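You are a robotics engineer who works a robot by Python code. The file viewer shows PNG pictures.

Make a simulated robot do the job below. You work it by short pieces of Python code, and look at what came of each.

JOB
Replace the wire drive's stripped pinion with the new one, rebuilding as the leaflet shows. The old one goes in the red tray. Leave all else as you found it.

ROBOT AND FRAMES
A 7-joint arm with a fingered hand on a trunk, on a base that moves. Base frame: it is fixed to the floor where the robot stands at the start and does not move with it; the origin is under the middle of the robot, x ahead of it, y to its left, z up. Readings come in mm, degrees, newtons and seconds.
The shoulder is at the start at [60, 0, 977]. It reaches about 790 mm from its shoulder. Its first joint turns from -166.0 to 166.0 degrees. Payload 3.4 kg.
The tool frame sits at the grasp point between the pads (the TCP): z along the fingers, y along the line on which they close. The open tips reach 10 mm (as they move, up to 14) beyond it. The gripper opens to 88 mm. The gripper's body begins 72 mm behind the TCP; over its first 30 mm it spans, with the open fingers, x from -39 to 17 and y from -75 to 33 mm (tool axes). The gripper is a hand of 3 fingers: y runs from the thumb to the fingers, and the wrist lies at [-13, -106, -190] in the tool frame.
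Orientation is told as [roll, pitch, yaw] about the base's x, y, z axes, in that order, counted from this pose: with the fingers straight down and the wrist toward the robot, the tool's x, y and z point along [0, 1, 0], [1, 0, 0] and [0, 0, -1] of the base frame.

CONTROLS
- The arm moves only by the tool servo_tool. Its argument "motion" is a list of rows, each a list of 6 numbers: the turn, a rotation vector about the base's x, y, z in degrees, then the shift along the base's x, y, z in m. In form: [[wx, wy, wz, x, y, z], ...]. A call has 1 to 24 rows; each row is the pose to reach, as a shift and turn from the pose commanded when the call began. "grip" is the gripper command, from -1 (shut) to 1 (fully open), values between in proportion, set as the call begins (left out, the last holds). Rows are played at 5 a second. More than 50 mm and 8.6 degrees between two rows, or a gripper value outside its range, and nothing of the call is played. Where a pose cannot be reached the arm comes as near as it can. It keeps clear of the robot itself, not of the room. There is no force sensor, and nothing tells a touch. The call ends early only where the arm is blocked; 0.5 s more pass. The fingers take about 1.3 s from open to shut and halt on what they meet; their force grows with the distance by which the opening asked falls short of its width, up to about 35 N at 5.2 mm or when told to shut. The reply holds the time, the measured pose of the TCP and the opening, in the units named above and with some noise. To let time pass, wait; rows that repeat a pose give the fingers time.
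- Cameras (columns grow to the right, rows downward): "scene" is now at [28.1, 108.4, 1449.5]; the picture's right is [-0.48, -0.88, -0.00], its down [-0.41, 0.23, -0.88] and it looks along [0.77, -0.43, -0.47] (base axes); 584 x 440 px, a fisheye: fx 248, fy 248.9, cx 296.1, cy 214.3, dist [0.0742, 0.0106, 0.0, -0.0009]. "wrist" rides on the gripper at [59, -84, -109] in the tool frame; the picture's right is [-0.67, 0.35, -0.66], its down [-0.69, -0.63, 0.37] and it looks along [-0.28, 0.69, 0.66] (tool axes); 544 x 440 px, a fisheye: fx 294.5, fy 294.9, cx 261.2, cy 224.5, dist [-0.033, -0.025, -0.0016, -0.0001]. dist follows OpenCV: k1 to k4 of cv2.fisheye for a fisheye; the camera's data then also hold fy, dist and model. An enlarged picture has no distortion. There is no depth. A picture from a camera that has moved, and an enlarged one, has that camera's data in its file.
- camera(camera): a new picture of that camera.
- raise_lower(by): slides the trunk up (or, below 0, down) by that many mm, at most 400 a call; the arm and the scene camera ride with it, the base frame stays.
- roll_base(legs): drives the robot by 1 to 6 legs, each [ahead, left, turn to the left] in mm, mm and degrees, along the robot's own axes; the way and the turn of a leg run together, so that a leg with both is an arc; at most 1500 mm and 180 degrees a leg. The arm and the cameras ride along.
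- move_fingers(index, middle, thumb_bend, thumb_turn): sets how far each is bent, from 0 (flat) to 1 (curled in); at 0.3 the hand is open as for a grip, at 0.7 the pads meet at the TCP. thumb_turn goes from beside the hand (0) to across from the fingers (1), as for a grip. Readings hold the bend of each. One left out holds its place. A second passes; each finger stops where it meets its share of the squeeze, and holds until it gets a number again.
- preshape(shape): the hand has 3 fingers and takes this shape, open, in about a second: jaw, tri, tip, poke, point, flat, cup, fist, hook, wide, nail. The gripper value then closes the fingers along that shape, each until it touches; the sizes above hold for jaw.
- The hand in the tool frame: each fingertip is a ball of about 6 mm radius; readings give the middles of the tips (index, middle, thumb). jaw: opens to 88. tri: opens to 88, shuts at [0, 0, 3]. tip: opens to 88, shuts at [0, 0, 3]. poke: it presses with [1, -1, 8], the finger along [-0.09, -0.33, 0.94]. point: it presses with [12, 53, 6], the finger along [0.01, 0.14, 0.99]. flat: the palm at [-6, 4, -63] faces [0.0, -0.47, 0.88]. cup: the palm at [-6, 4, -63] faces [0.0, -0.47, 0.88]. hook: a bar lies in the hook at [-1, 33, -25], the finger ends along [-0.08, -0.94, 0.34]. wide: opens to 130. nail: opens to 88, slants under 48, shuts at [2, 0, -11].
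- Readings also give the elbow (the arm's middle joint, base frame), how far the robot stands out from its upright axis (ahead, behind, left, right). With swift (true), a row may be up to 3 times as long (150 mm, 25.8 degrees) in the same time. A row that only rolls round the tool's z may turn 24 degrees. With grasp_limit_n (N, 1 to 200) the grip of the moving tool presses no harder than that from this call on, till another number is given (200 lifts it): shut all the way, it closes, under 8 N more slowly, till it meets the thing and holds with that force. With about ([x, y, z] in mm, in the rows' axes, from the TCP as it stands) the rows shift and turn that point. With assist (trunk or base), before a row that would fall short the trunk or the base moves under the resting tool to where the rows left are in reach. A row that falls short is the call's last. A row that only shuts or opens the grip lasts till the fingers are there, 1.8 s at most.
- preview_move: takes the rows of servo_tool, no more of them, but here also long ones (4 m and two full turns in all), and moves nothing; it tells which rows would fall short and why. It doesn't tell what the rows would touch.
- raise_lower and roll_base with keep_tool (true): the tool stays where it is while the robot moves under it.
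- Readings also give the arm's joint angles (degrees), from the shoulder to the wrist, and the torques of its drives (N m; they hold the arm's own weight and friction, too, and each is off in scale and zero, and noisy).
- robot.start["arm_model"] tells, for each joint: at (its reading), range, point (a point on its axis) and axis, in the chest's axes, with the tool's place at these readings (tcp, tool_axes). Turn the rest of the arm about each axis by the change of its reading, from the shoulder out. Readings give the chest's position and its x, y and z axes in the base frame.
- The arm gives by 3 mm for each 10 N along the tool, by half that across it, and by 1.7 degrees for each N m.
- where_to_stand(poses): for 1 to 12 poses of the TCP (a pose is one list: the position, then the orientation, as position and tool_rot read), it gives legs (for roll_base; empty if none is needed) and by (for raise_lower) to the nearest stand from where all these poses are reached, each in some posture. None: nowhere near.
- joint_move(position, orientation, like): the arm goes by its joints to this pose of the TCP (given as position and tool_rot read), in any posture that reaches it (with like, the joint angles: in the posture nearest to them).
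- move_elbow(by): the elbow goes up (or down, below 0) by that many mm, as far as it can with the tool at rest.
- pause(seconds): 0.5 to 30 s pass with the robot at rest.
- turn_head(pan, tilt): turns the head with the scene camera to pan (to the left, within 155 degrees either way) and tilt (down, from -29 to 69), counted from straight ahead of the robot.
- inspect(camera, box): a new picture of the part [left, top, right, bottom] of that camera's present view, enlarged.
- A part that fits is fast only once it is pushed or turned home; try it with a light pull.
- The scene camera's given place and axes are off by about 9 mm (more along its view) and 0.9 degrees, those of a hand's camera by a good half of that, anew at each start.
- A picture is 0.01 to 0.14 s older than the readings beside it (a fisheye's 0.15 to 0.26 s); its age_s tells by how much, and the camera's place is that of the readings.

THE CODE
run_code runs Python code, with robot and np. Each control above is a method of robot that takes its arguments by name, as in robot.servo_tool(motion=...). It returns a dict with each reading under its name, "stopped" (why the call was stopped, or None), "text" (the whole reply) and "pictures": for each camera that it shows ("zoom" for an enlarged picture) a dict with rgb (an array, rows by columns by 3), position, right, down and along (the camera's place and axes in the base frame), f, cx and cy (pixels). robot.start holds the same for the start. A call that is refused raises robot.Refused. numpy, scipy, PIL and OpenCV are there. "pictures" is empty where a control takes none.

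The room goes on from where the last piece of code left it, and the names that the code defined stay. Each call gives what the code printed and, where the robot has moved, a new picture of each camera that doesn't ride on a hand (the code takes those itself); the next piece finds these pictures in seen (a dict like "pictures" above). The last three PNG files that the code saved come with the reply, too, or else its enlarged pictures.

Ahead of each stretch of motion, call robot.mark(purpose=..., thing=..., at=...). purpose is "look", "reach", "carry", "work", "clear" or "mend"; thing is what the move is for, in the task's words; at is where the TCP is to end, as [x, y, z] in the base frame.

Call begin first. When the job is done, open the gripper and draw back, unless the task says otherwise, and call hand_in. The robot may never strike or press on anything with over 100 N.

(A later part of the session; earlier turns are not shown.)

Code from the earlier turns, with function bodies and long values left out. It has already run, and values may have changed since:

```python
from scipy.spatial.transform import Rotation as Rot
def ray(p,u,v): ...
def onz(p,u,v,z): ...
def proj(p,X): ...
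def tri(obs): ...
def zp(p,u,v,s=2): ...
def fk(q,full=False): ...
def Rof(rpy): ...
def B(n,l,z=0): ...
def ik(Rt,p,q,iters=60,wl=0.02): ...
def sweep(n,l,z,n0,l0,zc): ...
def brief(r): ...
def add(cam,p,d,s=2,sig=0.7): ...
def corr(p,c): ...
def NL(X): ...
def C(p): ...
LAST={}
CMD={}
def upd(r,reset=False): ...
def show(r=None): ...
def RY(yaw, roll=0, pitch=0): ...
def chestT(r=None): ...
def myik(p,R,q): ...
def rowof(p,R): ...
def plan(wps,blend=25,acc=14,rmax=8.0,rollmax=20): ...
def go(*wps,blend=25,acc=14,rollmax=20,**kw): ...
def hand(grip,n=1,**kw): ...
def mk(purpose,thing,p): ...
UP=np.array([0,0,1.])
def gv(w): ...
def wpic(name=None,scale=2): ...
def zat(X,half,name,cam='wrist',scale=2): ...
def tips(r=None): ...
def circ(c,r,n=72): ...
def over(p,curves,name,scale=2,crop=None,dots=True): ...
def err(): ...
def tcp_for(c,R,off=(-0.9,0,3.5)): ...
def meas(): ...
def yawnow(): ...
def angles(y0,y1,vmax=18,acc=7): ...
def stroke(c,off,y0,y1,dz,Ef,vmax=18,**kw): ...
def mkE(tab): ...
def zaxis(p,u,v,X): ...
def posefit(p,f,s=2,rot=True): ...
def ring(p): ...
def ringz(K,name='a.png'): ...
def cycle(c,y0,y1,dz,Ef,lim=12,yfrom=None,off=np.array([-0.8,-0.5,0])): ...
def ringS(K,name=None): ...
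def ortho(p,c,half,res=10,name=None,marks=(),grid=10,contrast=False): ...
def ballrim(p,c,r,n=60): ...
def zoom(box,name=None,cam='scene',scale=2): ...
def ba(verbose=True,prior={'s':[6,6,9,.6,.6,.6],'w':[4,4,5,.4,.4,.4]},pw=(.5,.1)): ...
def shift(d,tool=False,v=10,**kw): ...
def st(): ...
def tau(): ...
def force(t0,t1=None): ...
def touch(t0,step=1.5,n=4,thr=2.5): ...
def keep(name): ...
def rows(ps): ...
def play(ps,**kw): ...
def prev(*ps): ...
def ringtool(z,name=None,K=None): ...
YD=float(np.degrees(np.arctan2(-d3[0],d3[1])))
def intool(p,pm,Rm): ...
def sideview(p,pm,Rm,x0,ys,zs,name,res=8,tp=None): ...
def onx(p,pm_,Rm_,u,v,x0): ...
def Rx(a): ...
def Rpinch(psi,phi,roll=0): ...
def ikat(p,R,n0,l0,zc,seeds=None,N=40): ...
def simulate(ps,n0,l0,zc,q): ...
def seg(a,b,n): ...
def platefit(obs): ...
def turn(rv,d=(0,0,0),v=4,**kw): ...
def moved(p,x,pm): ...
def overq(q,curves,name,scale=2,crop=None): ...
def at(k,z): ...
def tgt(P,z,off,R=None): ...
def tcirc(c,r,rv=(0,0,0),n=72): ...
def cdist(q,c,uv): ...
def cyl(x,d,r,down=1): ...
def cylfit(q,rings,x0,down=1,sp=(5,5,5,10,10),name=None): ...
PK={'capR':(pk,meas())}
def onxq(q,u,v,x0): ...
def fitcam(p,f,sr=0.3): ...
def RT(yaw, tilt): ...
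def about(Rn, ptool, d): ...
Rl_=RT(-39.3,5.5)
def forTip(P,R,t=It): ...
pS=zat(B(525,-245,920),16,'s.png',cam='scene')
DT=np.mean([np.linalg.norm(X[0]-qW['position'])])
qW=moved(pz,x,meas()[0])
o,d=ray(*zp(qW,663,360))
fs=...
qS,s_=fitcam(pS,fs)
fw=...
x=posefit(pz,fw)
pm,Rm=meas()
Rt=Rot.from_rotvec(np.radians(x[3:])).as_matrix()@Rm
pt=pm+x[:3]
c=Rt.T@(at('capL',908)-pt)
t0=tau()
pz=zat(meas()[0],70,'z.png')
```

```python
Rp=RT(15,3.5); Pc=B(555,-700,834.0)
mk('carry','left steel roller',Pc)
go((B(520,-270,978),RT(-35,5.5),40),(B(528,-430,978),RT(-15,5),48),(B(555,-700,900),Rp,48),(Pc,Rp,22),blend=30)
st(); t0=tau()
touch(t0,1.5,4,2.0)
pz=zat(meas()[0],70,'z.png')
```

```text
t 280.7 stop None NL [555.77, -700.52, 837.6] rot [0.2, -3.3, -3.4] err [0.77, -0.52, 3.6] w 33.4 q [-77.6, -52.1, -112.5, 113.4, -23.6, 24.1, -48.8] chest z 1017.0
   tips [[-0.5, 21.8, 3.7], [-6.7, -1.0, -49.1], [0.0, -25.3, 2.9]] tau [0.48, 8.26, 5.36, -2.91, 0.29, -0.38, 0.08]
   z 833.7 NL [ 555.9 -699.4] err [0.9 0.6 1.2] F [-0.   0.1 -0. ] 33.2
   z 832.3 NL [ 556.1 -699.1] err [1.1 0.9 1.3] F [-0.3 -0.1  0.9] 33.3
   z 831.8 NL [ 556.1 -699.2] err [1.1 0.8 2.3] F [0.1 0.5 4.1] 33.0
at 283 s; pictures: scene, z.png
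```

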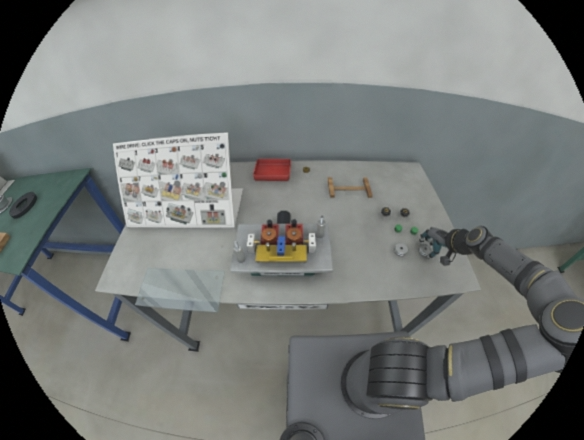

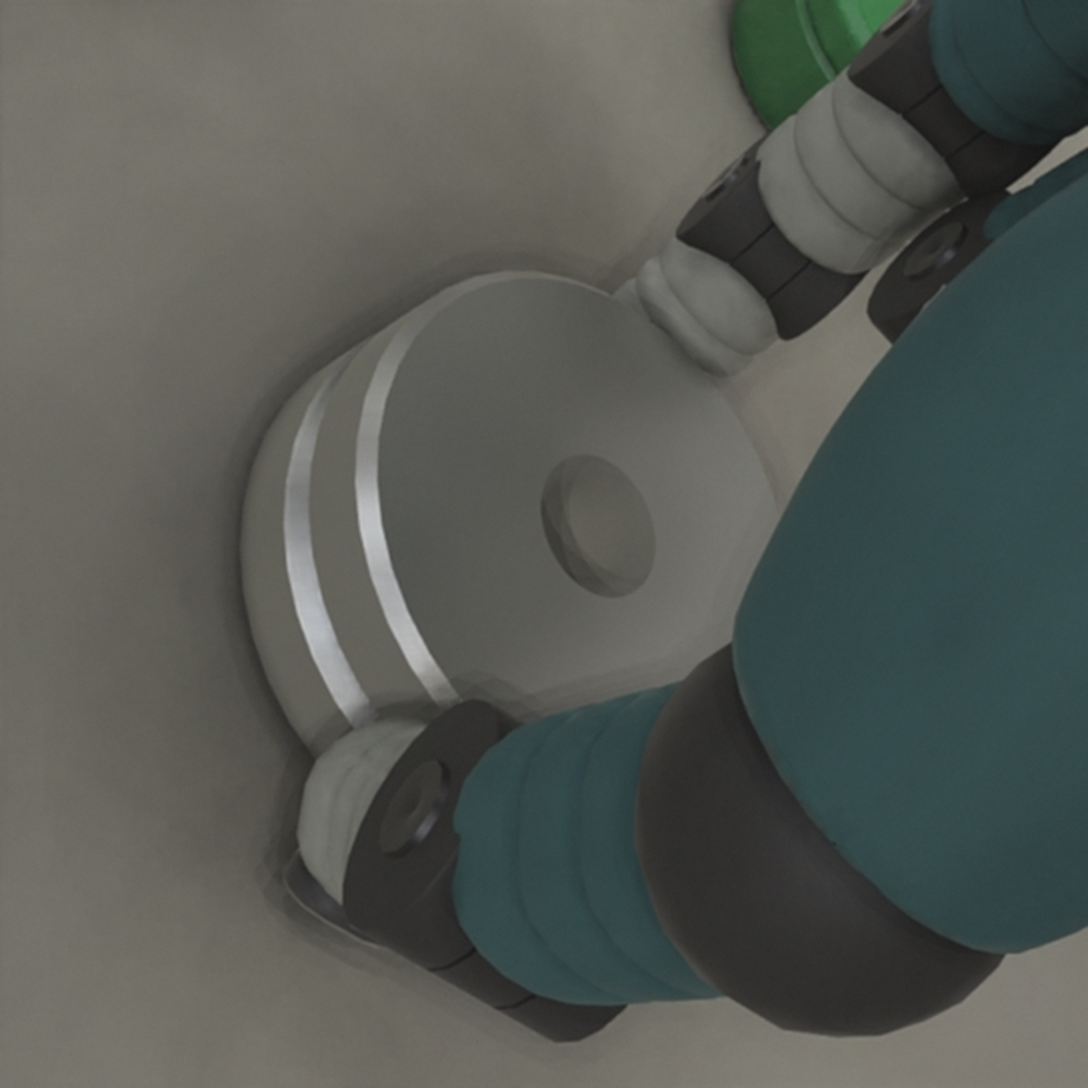

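```python
keep('rolL')
mk('clear','left steel roller',CMD['p']+UP*50)
hand(gv(47)); st()
pk=zat(meas()[0],70,'b.png'); PK['rolL']=(pk,meas())
go((CMD['p']+UP*50,Rp,22))
Rb=RY(90+YD)
Hb=B(526,-257.9,932)-B(1,0.3,0.6)
mk('reach','blue guide',Hb)
r=robot.preshape(shape='jaw'); upd(r)
go((B(545,-600,950),RY(35),48),(B(525,-400,995),RY(72),48),(Hb+UP*45,Rb,45),(Hb,Rb,18),blend=30,grip=gv(24))
st()
pz=zat(B(525,-258,915),90,'z.png')
pS=zat(B(525,-258,920),16,'s.png',cam='scene')
```

```text
t 284.5 stop None NL [555.32, -700.14, 832.3] rot [0.3, -3.5, -3.3] err [0.32, -0.14, 2.8] w 49.2 q [-78.1, -52.7, -113.3, 113.2, -24.0, 23.7, -48.9] chest z 1017.0
   tips [[0.6, 29.3, 4.1], [-7.1, -4.1, -40.3], [-0.1, -32.3, 2.2]] tau [0.53, 8.33, 4.66, -2.63, 0.17, -0.24, 0.06]
t 290.9 stop None NL [527.5, -257.07, 932.8] rot [0.2, 0.0, 72.2] err [2.5, 1.13, 1.4] w 24.9 q [-130.9, -43.4, -96.0, 111.7, -13.9, 44.7, -56.8] chest z 1016.2
   tips [[4.8, 18.5, 3.4], [-9.1, 19.0, 3.7], [-0.2, -18.6, 2.1]] tau [0.17, 6.05, 4.19, -3.38, 0.27, -0.3, 0.06]
at 291 s; pictures: scene, b.png, z.png, s.png
```

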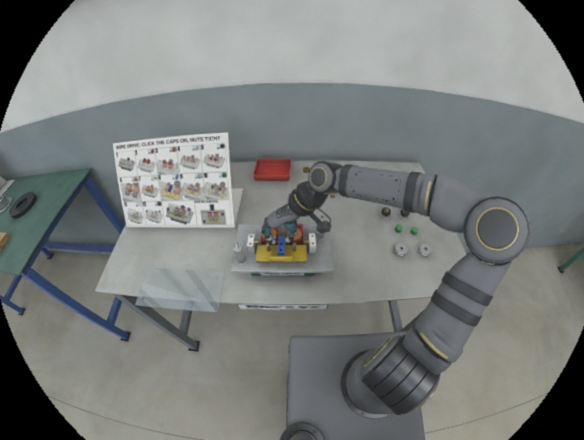

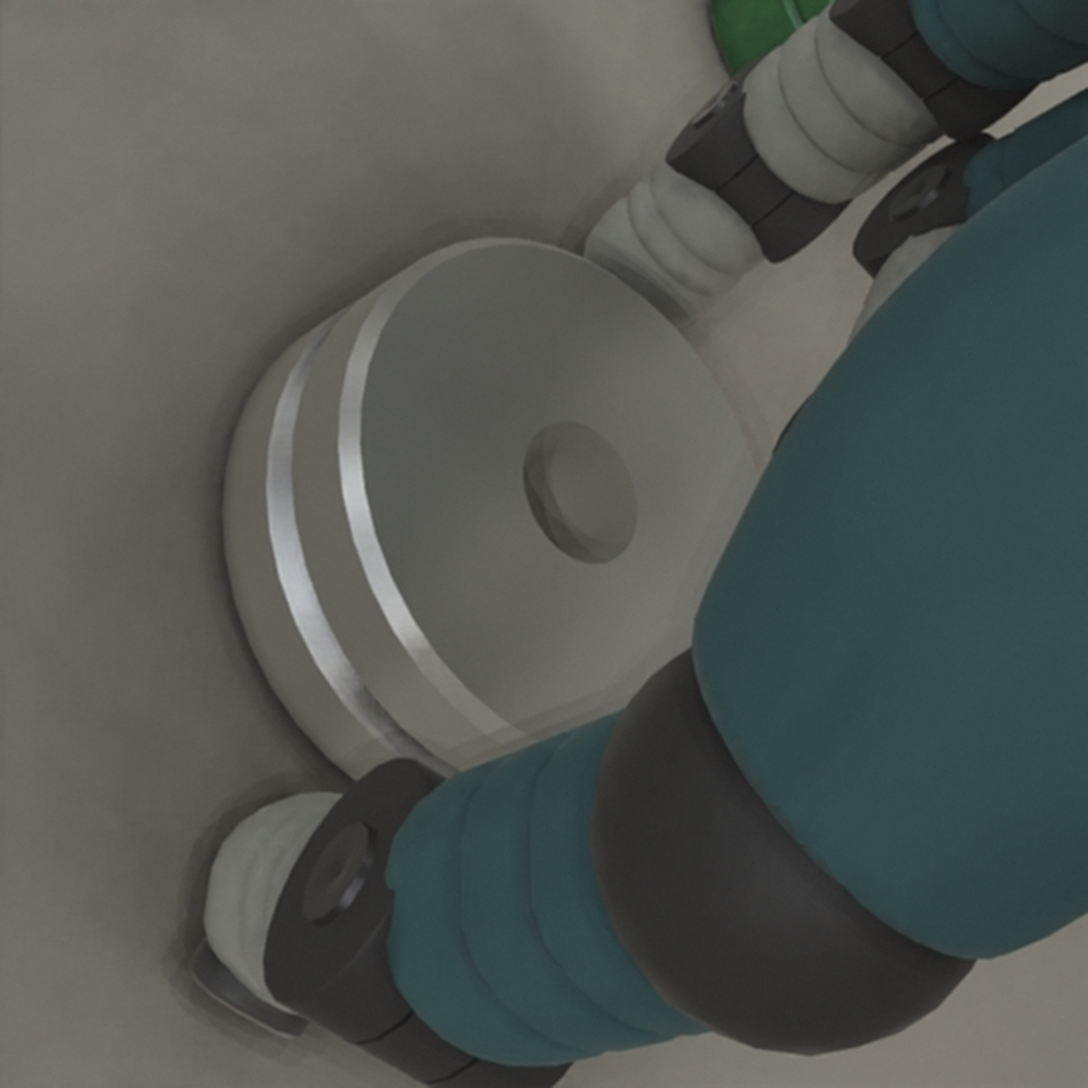

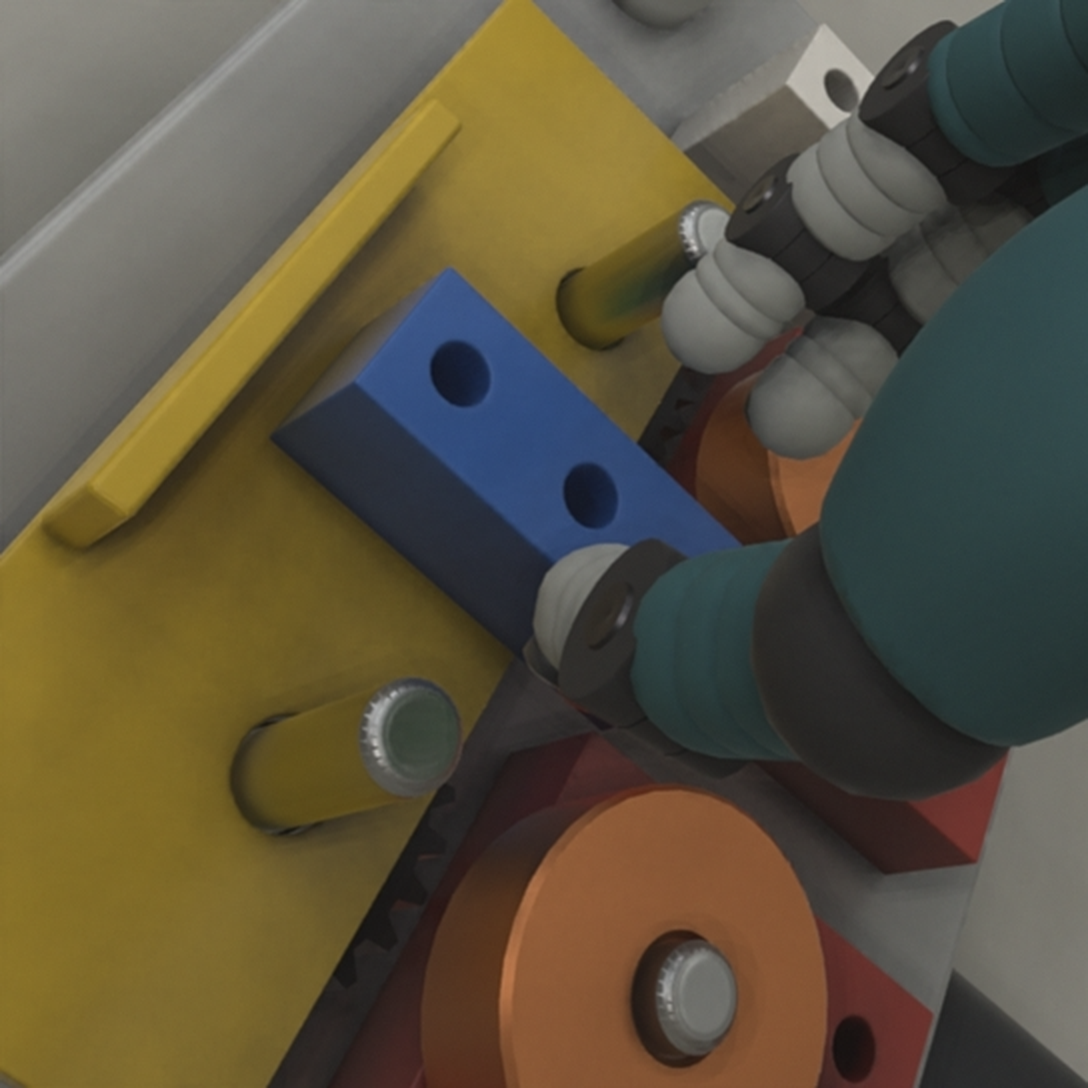

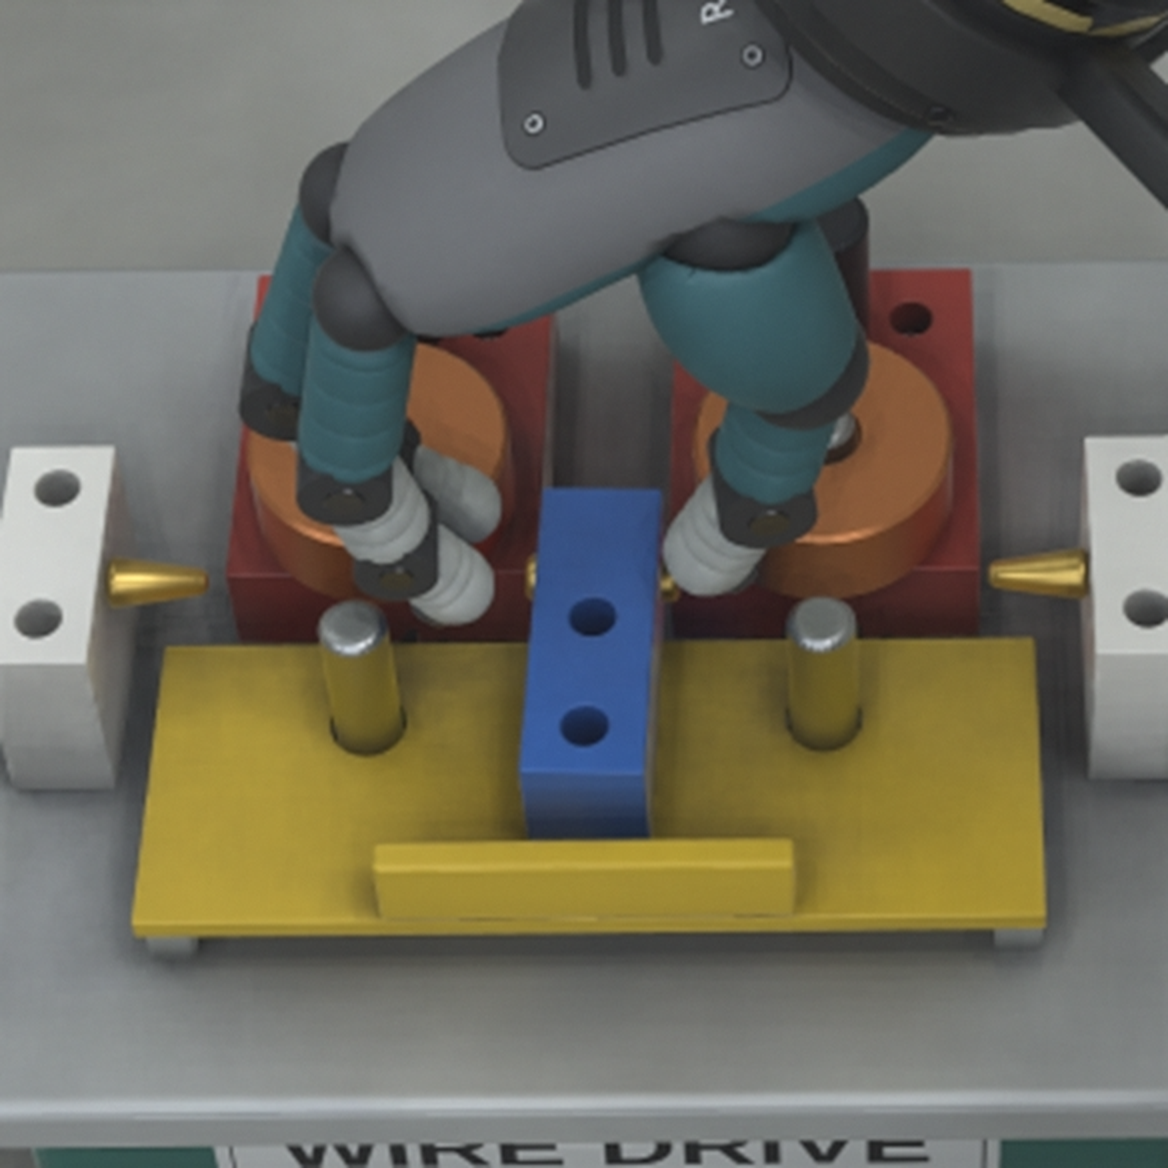

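```python
fw={'shR':(421,731),'pR':(700,995),'rRL':(854,1047),'wL1':(842,90),'lipTBL':(461,126),'lipTBR':(130,517),'b1':(460.5,373)}
x=posefit(pz,fw); qW=moved(pz,x,meas()[0])
fs={'b1':(585,725),'wL1':(38,619),'wL2':(57,487),'wR2':(1138,478),'wR1':(1147,608),'rRR':(910,318),'rBR':(970,269),'shL':(353,622),'shR':(821,619),'lipTBL':(375,845),'lipTBR':(794,840),'yBL':(165,647),'yBR':(1034,638),'yFL':(132,921),'yFR':(1046,915)}
qS,s_=fitcam(pS,fs); print(NL(s_.x[:3]),np.round(s_.fun,1))
pm,Rm=meas(); Rt=Rot.from_rotvec(np.radians(x[3:])).as_matrix()@Rm; pt=pm+x[:3]
for k,(a,b) in {'I':((712,323),(456,586)),'M':((800,407),(465,505)),'Idip':((764,196),(396,578)),'Ipip':((902,68),(343,499)),'Tdip':((609,615),(767,522)),'b2':((591,495),(592,616)),'bFL':((451,268),(521,772)),'bFR':((356,382),(647,772))}.items():
    X=tri([zp(qW,*a),zp(qS,*b)]); print(k,NL(X[0]),X[1],'tool',Rt.T@(X[0]-pt))
print('reading tips true',[NL(pt+Rt@np.array(t)) for t in LAST['fingertips']],NL(pt))
```

```text
true-reading [-1.59, 0.2, 2.28] [0.01, 0.09, -0.28] res [-0.7, 2.0, 0.3, -1.2, 0.8, -0.4, -1.0, 1.3, 1.4, -1.5, -0.6, -1.7, -0.1, 1.7]
[-0.1  0.1 -0.1] [ 0.1  0.4 -0.1 -0.8 -0.3  0.2  0.2 -0.3 -0.3 -0.2  0.1 -0.5  0.   0.6  0.2  0.7 -0.2  0.4  0.2 -1.7 -0.4 -0.5  0.2 -0.6  0.5  0.   0.2  1.9 -0.4  0.4 -0.3
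  0.  -0.1 -0.   0.  -0. ]
I [ 521.1 -239.2  928.7] [0.07, 0.07] tool [ 4.7 17.6  6.4]
M [ 535.  -239.7  929.5] [0.03, 0.03] tool [-9.1 17.1  5.5]
Idip [ 514.1 -232.1  940.7] [0.19, 0.19] tool [11.7 24.8 -5.6]
Ipip [ 512.1 -226.8  961.5] [0.12, 0.12] tool [ 13.8  30.1 -26.4]
Tdip [ 519.5 -284.7  946.1] [0.16, 0.16] tool [  6.6 -27.8 -11. ]
b2 [ 523.7 -258.3  917.2] [0.06, 0.06] tool [ 2.1 -1.4 17.9]
bFL [ 497.  -249.2  917.2] [0.15, 0.15] tool [28.8  7.8 18. ]
bFR [ 496.5 -267.3  917.9] [0.14, 0.14] tool [ 29.4 -10.3  17.3]
reading tips true [array([ 521. , -238.4,  931.7]), array([ 534.9, -237.8,  931.3]), array([ 526.2, -275.5,  933. ])] [ 525.9 -256.9  935.1]
at 291 s; pictures: none, as the robot has not moved
```

```python
t0=tau()
p0=CMD['p'].copy()
go((p0+B(4.6,-0.8,-5),Rb,6),(p0+B(4.6,-0.8,-15.3),Rb,4),blend=2,grip=gv(20.8))
st(); print(force(t0))
pz=zat(B(525,-258,915),90,'z.png')
pS=zat(B(525,-258,920),16,'s.png',cam='scene')
```

```text
t 292.1 stop None NL [532.24, -258.35, 917.4] rot [0.2, -0.1, 72.2] err [2.64, 0.65, 1.3] w 20.1 q [-132.6, -44.9, -98.8, 111.8, -15.2, 43.0, -57.5] chest z 1016.2
   tips [[4.7, 16.2, 3.8], [-8.4, 16.1, 2.6], [0.2, -17.1, 1.9]] tau [0.05, 6.32, 4.13, -3.78, 0.19, -0.35, 0.1]
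[-0.4  0.3 -0.5]
at 292 s; pictures: scene, z.png, s.png
```

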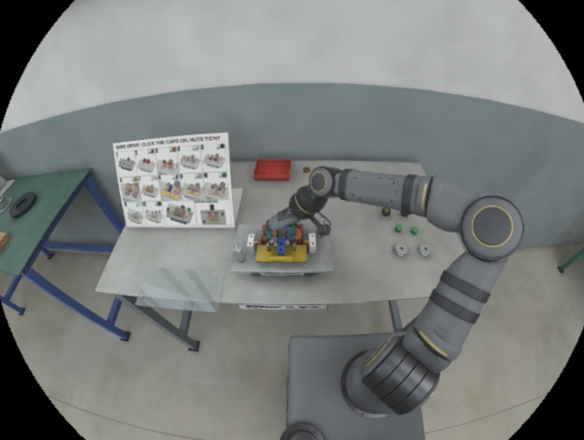

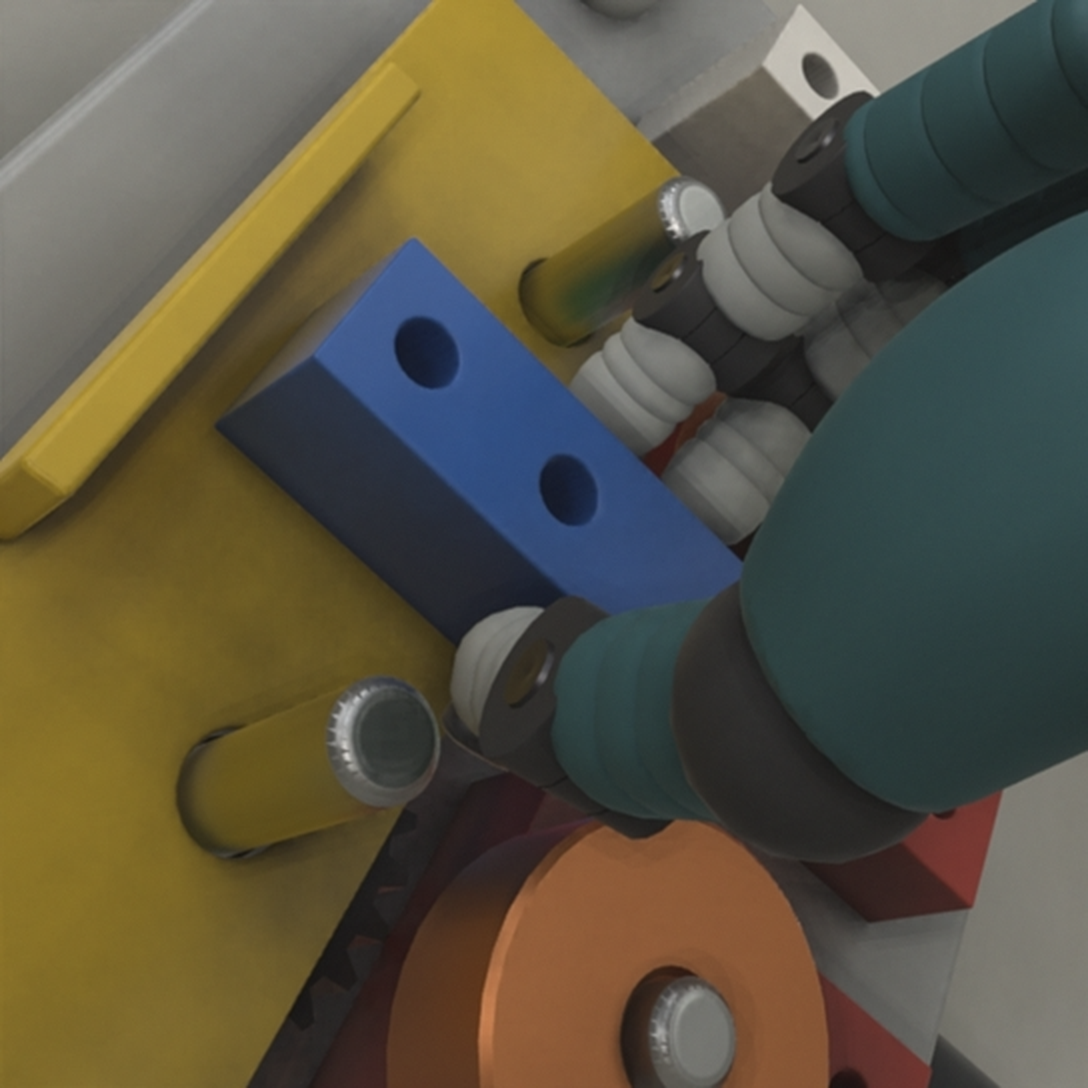

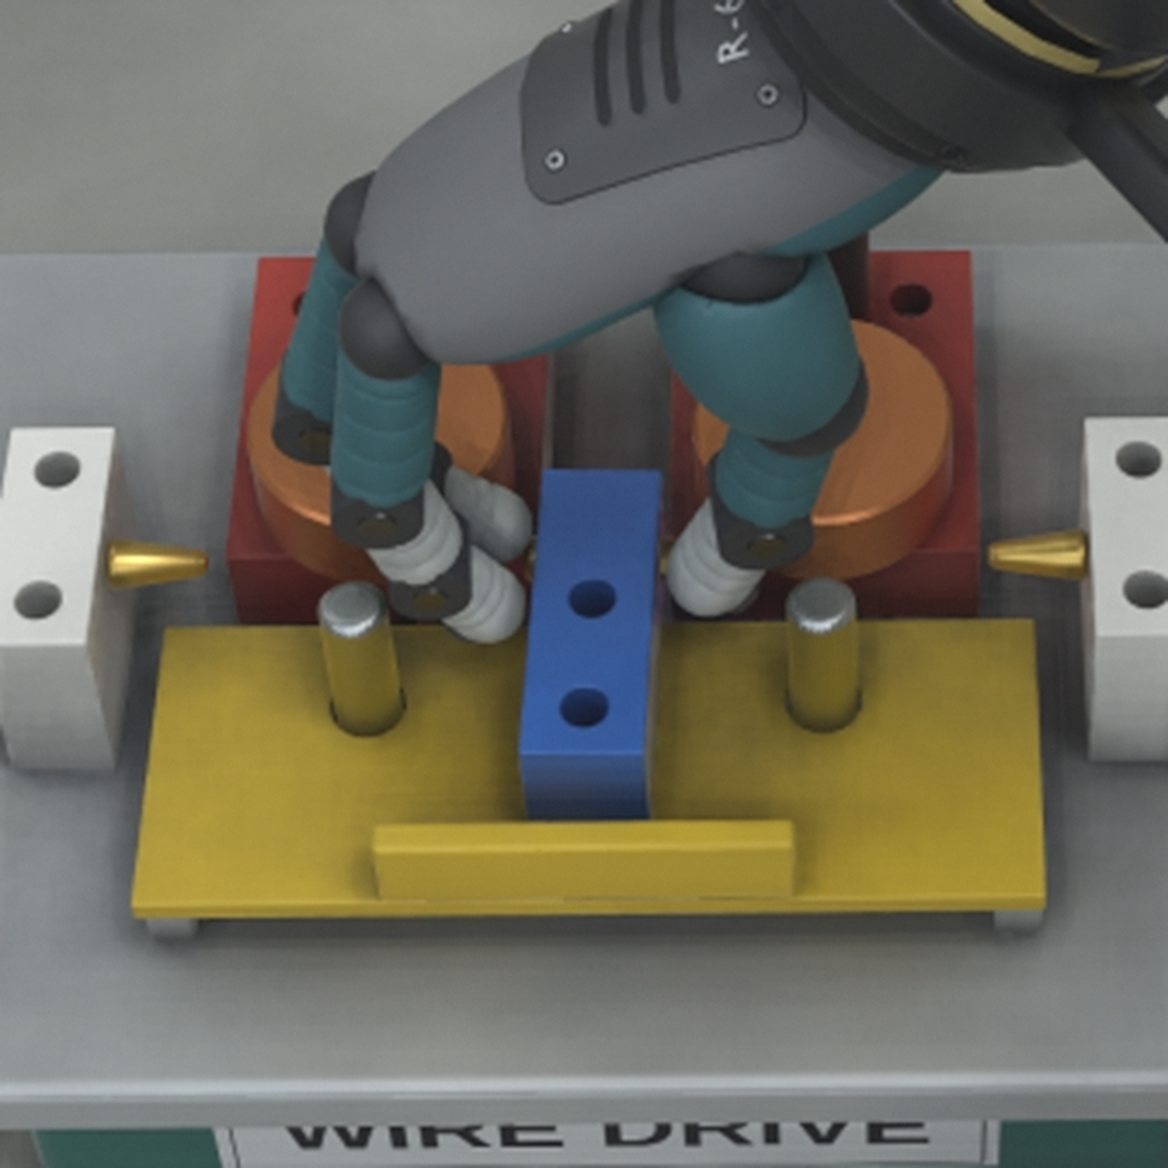

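```python
shift((0,0,-1.3),v=2)
t0=tau()
hand(gv(11),grasp_limit_n=12); st(); print(force(t0))
keep('blue_on')
mk('carry','blue guide',B(690,-490,838))
go((CMD['p']+UP*8,Rb,4),(CMD['p']+UP*32,Rb,8),blend=2); st(); print(force(t0))
pz=zat(B(520,-258,925),90,'z.png')
pS=zat(B(525,-258,920),16,'s.png',cam='scene')
```

```text
t 293.8 stop None NL [532.05, -257.78, 914.6] rot [0.2, 0.0, 72.2] err [2.45, 1.22, -0.2] w 16.0 q [-132.6, -45.0, -98.9, 112.0, -15.3, 42.8, -57.6] chest z 1016.2
   tips [[5.4, 12.2, 3.0], [-9.2, 12.8, 3.4], [0.0, -13.1, 1.6]] tau [0.62, 6.81, 4.54, -3.51, 0.3, -0.19, 0.08]
[ 1.1  0.8 -2.2]
t 295.5 stop None NL [530.21, -257.65, 946.9] rot [0.2, 0.0, 72.2] err [0.61, 1.35, 0.1] w 16.1 q [-130.3, -42.8, -94.4, 109.9, -13.3, 47.1, -56.4] chest z 1016.2
   tips [[4.6, 12.4, 3.1], [-8.2, 12.5, 2.7], [0.0, -13.1, 1.6]] tau [0.73, 6.73, 4.74, -4.01, 0.45, -0.14, 0.12]
[ 1.5  1.4 -4.1]
at 295 s; pictures: scene, z.png, s.png
```

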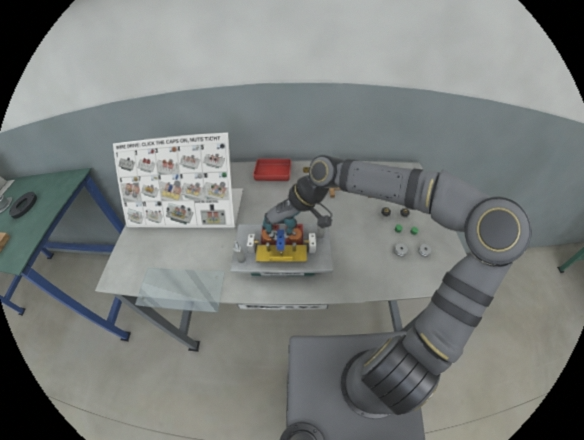

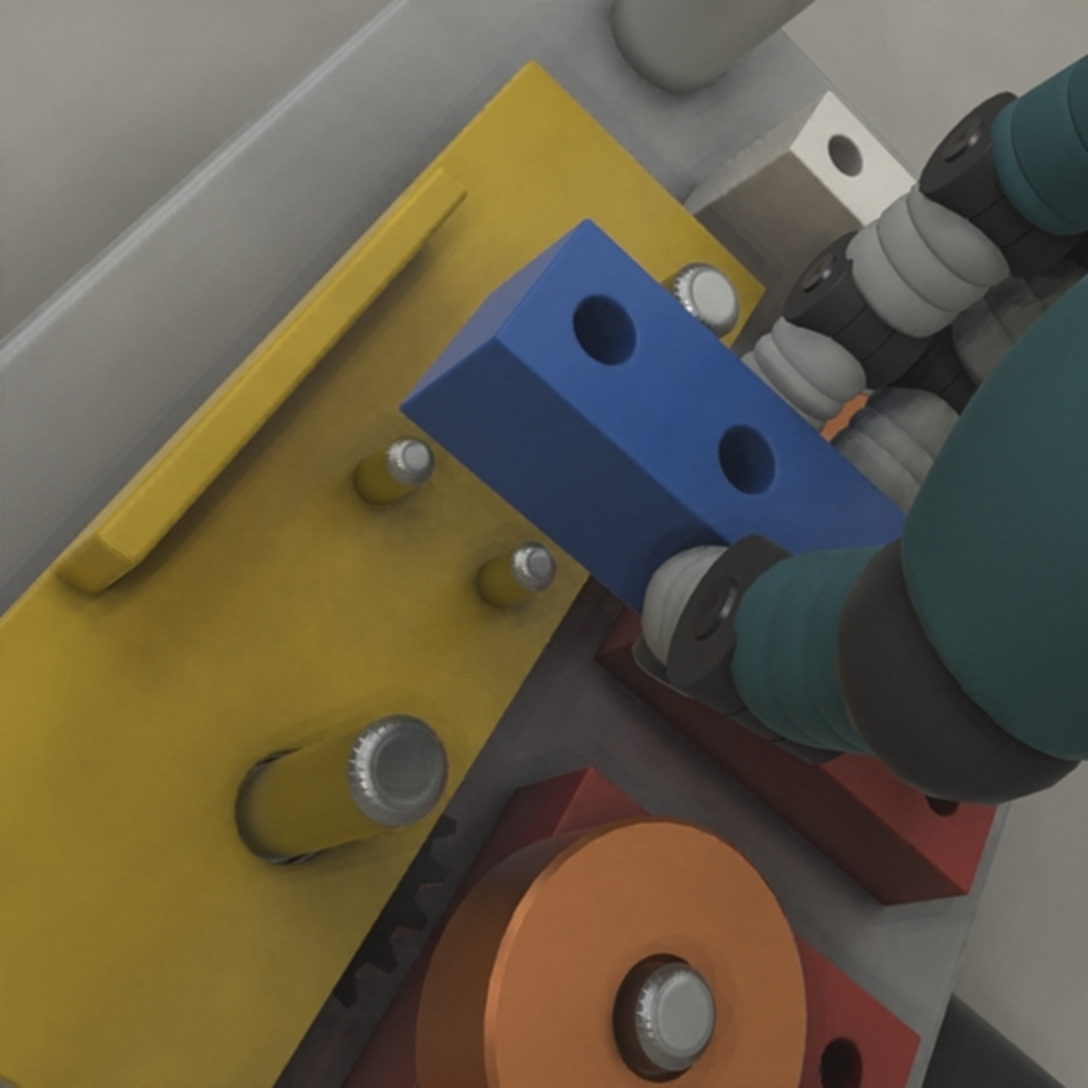

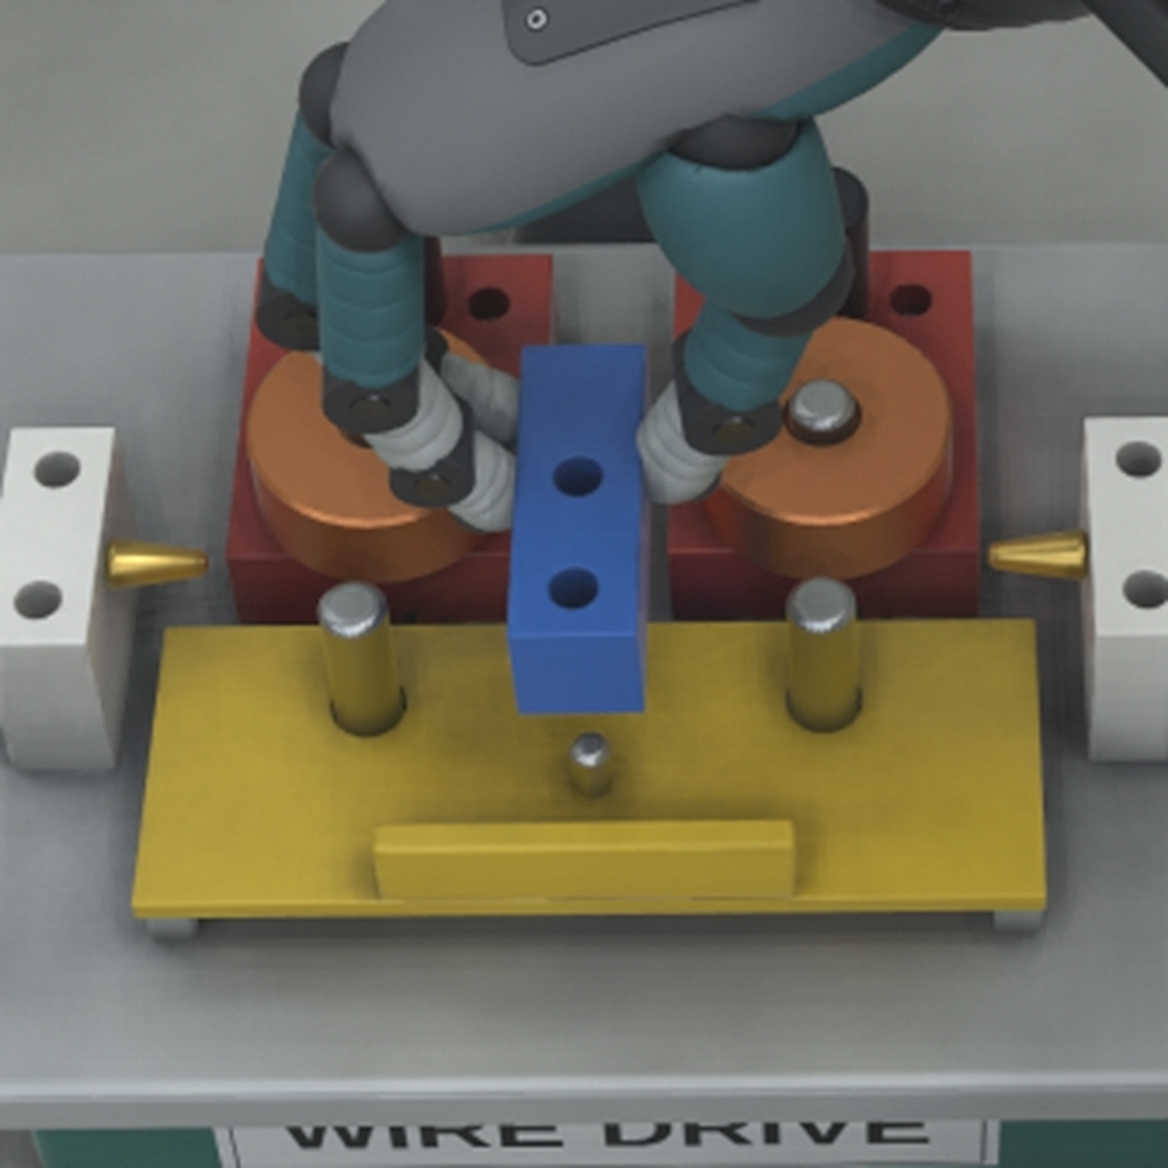

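```python
pB_on=(pz,pS,meas())
Pc=B(690,-490,837.0); Rp=RY(80)
mk('carry','blue guide',Pc)
go((B(528,-300,978),Rb,40),(B(545,-440,978),Rb,48),(B(690,-490,900),Rp,48),(Pc,Rp,22),blend=35)
st(); t0=tau()
touch(t0,1.3,4,2.0)
pz=zat(meas()[0],80,'z.png')
pS=zat(B(525,-258,905),16,'s.png',cam='scene')
```

```text
t 298.7 stop None NL [691.01, -490.01, 839.5] rot [0.1, 0.3, 61.8] err [1.01, -0.01, 2.5] w 16.0 q [-131.3, -72.2, -112.1, 69.0, -27.8, 65.7, -78.8] chest z 1016.2
   tips [[4.6, 12.4, 3.1], [-8.2, 12.5, 2.7], [0.0, -13.1, 1.6]] tau [0.32, 11.79, 5.26, -2.15, 0.39, -0.12, 0.05]
   z 837.5 NL [ 691.4 -490.2] err [ 1.4 -0.2  1.8] F [ 0.2 -0.  -0.2] 16.0
   z 837.3 NL [ 691.4 -490.2] err [ 1.4 -0.2  2.9] F [-0.1 -0.2  1. ] 16.1
   z 837.1 NL [ 691.3 -490.2] err [ 1.3 -0.2  4. ] F [ 0.4 -0.3  2.1] 16.1
at 300 s; pictures: scene, z.png, s.png
```

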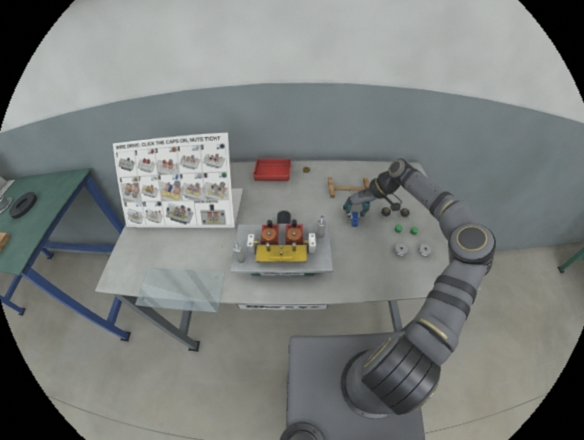

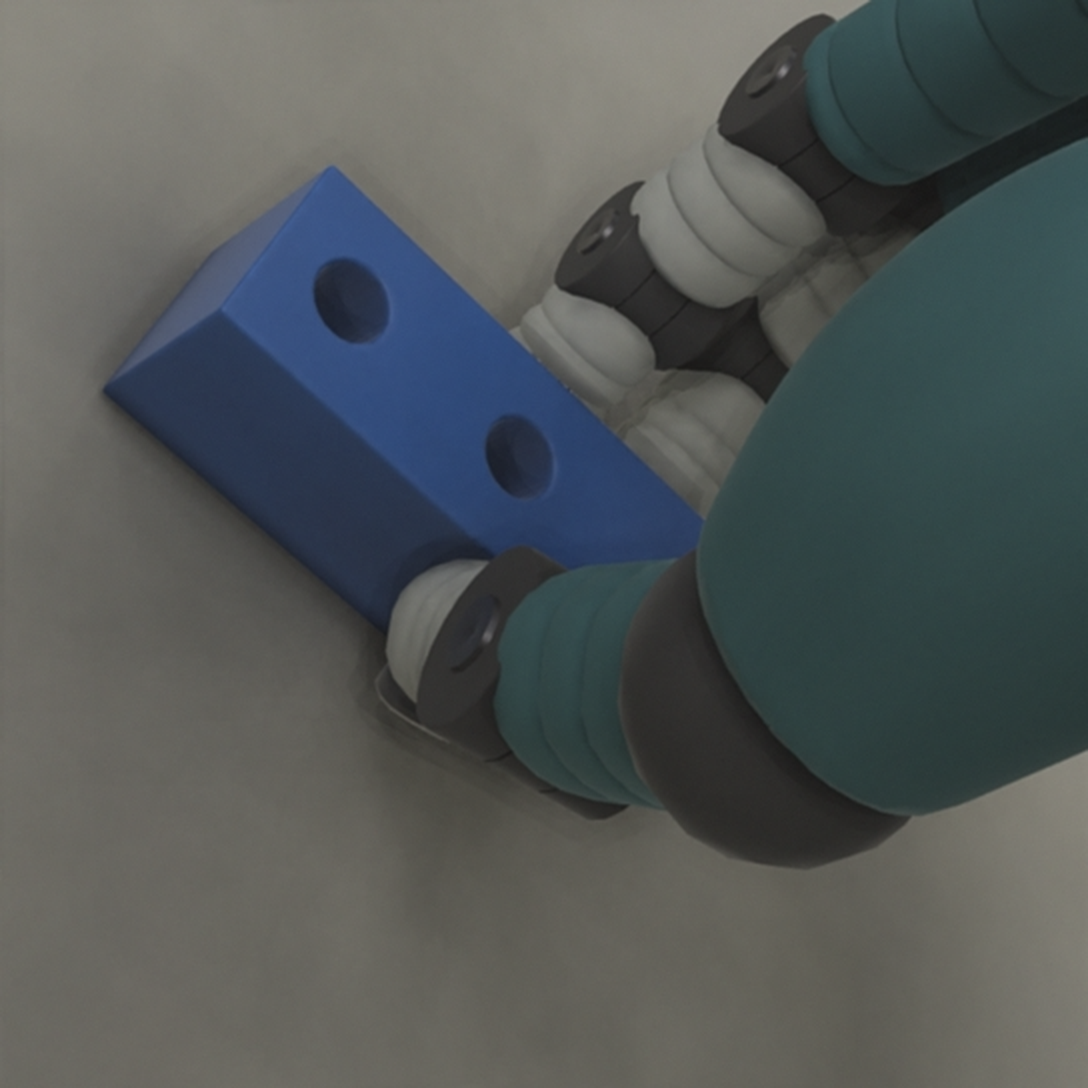

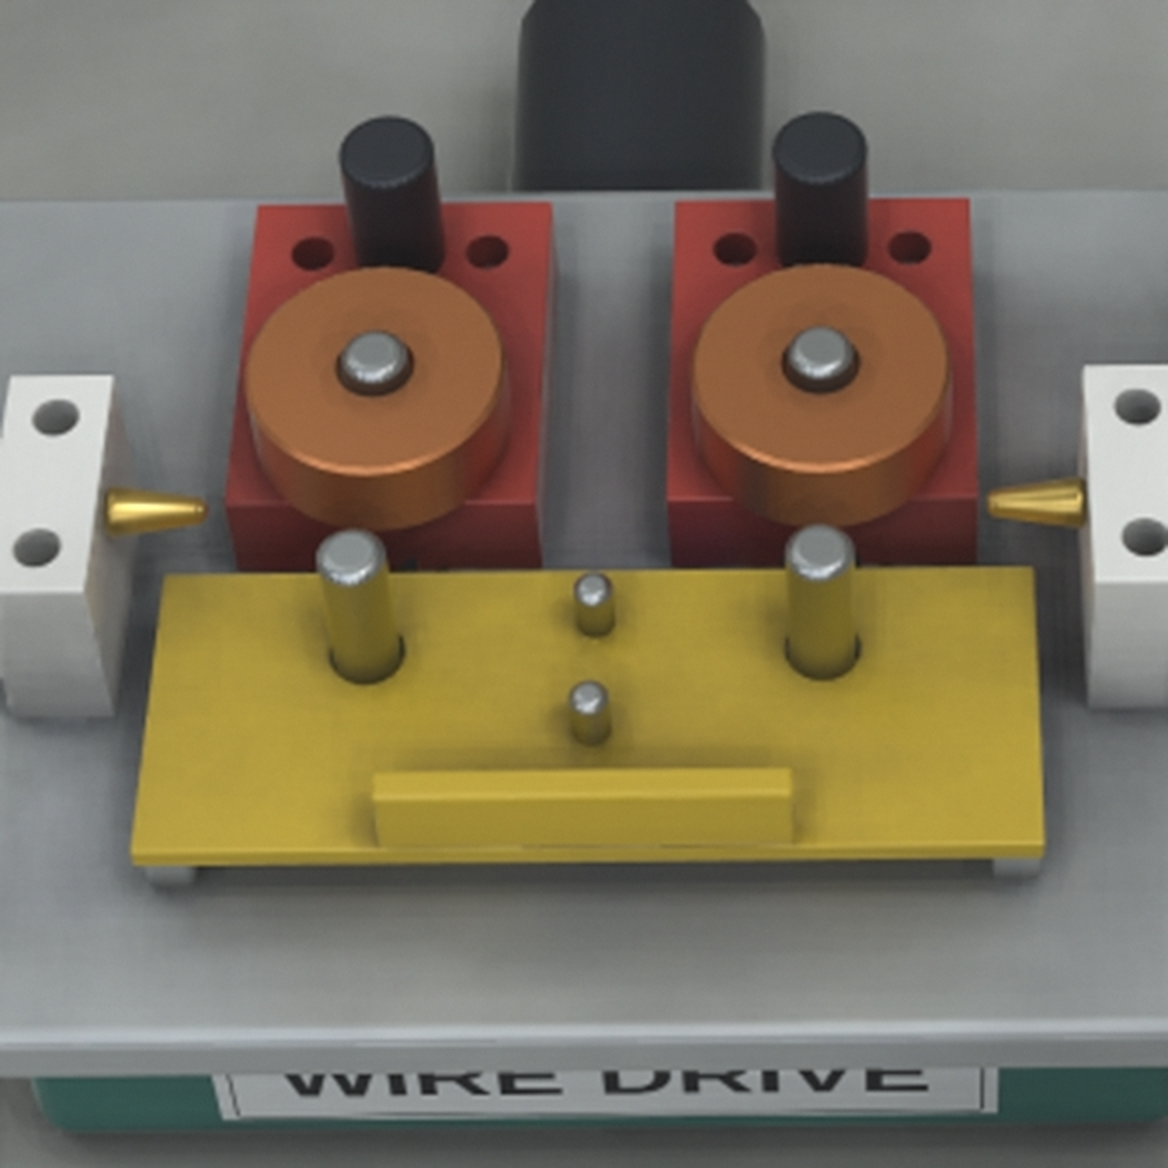

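```python
pD2=pS
keep('blue')
mk('clear','blue guide',CMD['p']+UP*50)
hand(gv(27)); st()
pk=zat(meas()[0],80,'b.png'); PK['blue']=(pk,meas())
Ry_=RT(YD,6.5)
Hy=B(487,-257.2,924)-B(1,0.5,1.0)
p0=CMD['p'].copy()
play(plan([(p0+UP*30,Rp,15)],25,14))
mk('reach','yellow plate',Hy)
go((B(660,-480,925),RY(68),48),(B(520,-430,985),RT(35,3),48),(Hy+B(0,-20,55),RT(5,6.5),45),(Hy,Ry_,18),blend=30,grip=gv(10))
st()
pz=zat(B(500,-258,905),100,'z.png')
pS=zat(B(510,-258,910),16,'s.png',cam='scene')
```

```text
t 301.6 stop None NL [691.67, -489.16, 835.0] rot [0.0, 0.3, 61.8] err [1.67, 0.84, 1.9] w 26.7 q [-131.4, -72.6, -112.3, 69.1, -28.0, 65.3, -78.9] chest z 1016.2
   tips [[6.1, 18.9, 3.1], [-9.1, 18.9, 2.2], [0.2, -20.5, 2.2]] tau [0.36, 12.24, 5.42, -2.34, 0.46, -0.04, 0.07]
t 307.2 stop None NL [486.67, -258.15, 924.3] rot [0.0, -6.5, -17.9] err [0.67, -0.45, 1.3] w 9.4 q [2.5, -10.9, 50.0, 138.1, -53.5, 28.6, 92.0] chest z 1016.1
   tips [[5.1, 10.9, 4.1], [-8.8, 10.4, 2.5], [-0.1, -11.4, 2.9]] tau [0.08, -2.0, -0.94, -4.29, -0.12, -0.1, 0.06]
at 307 s; pictures: scene, b.png, z.png, s.png
```

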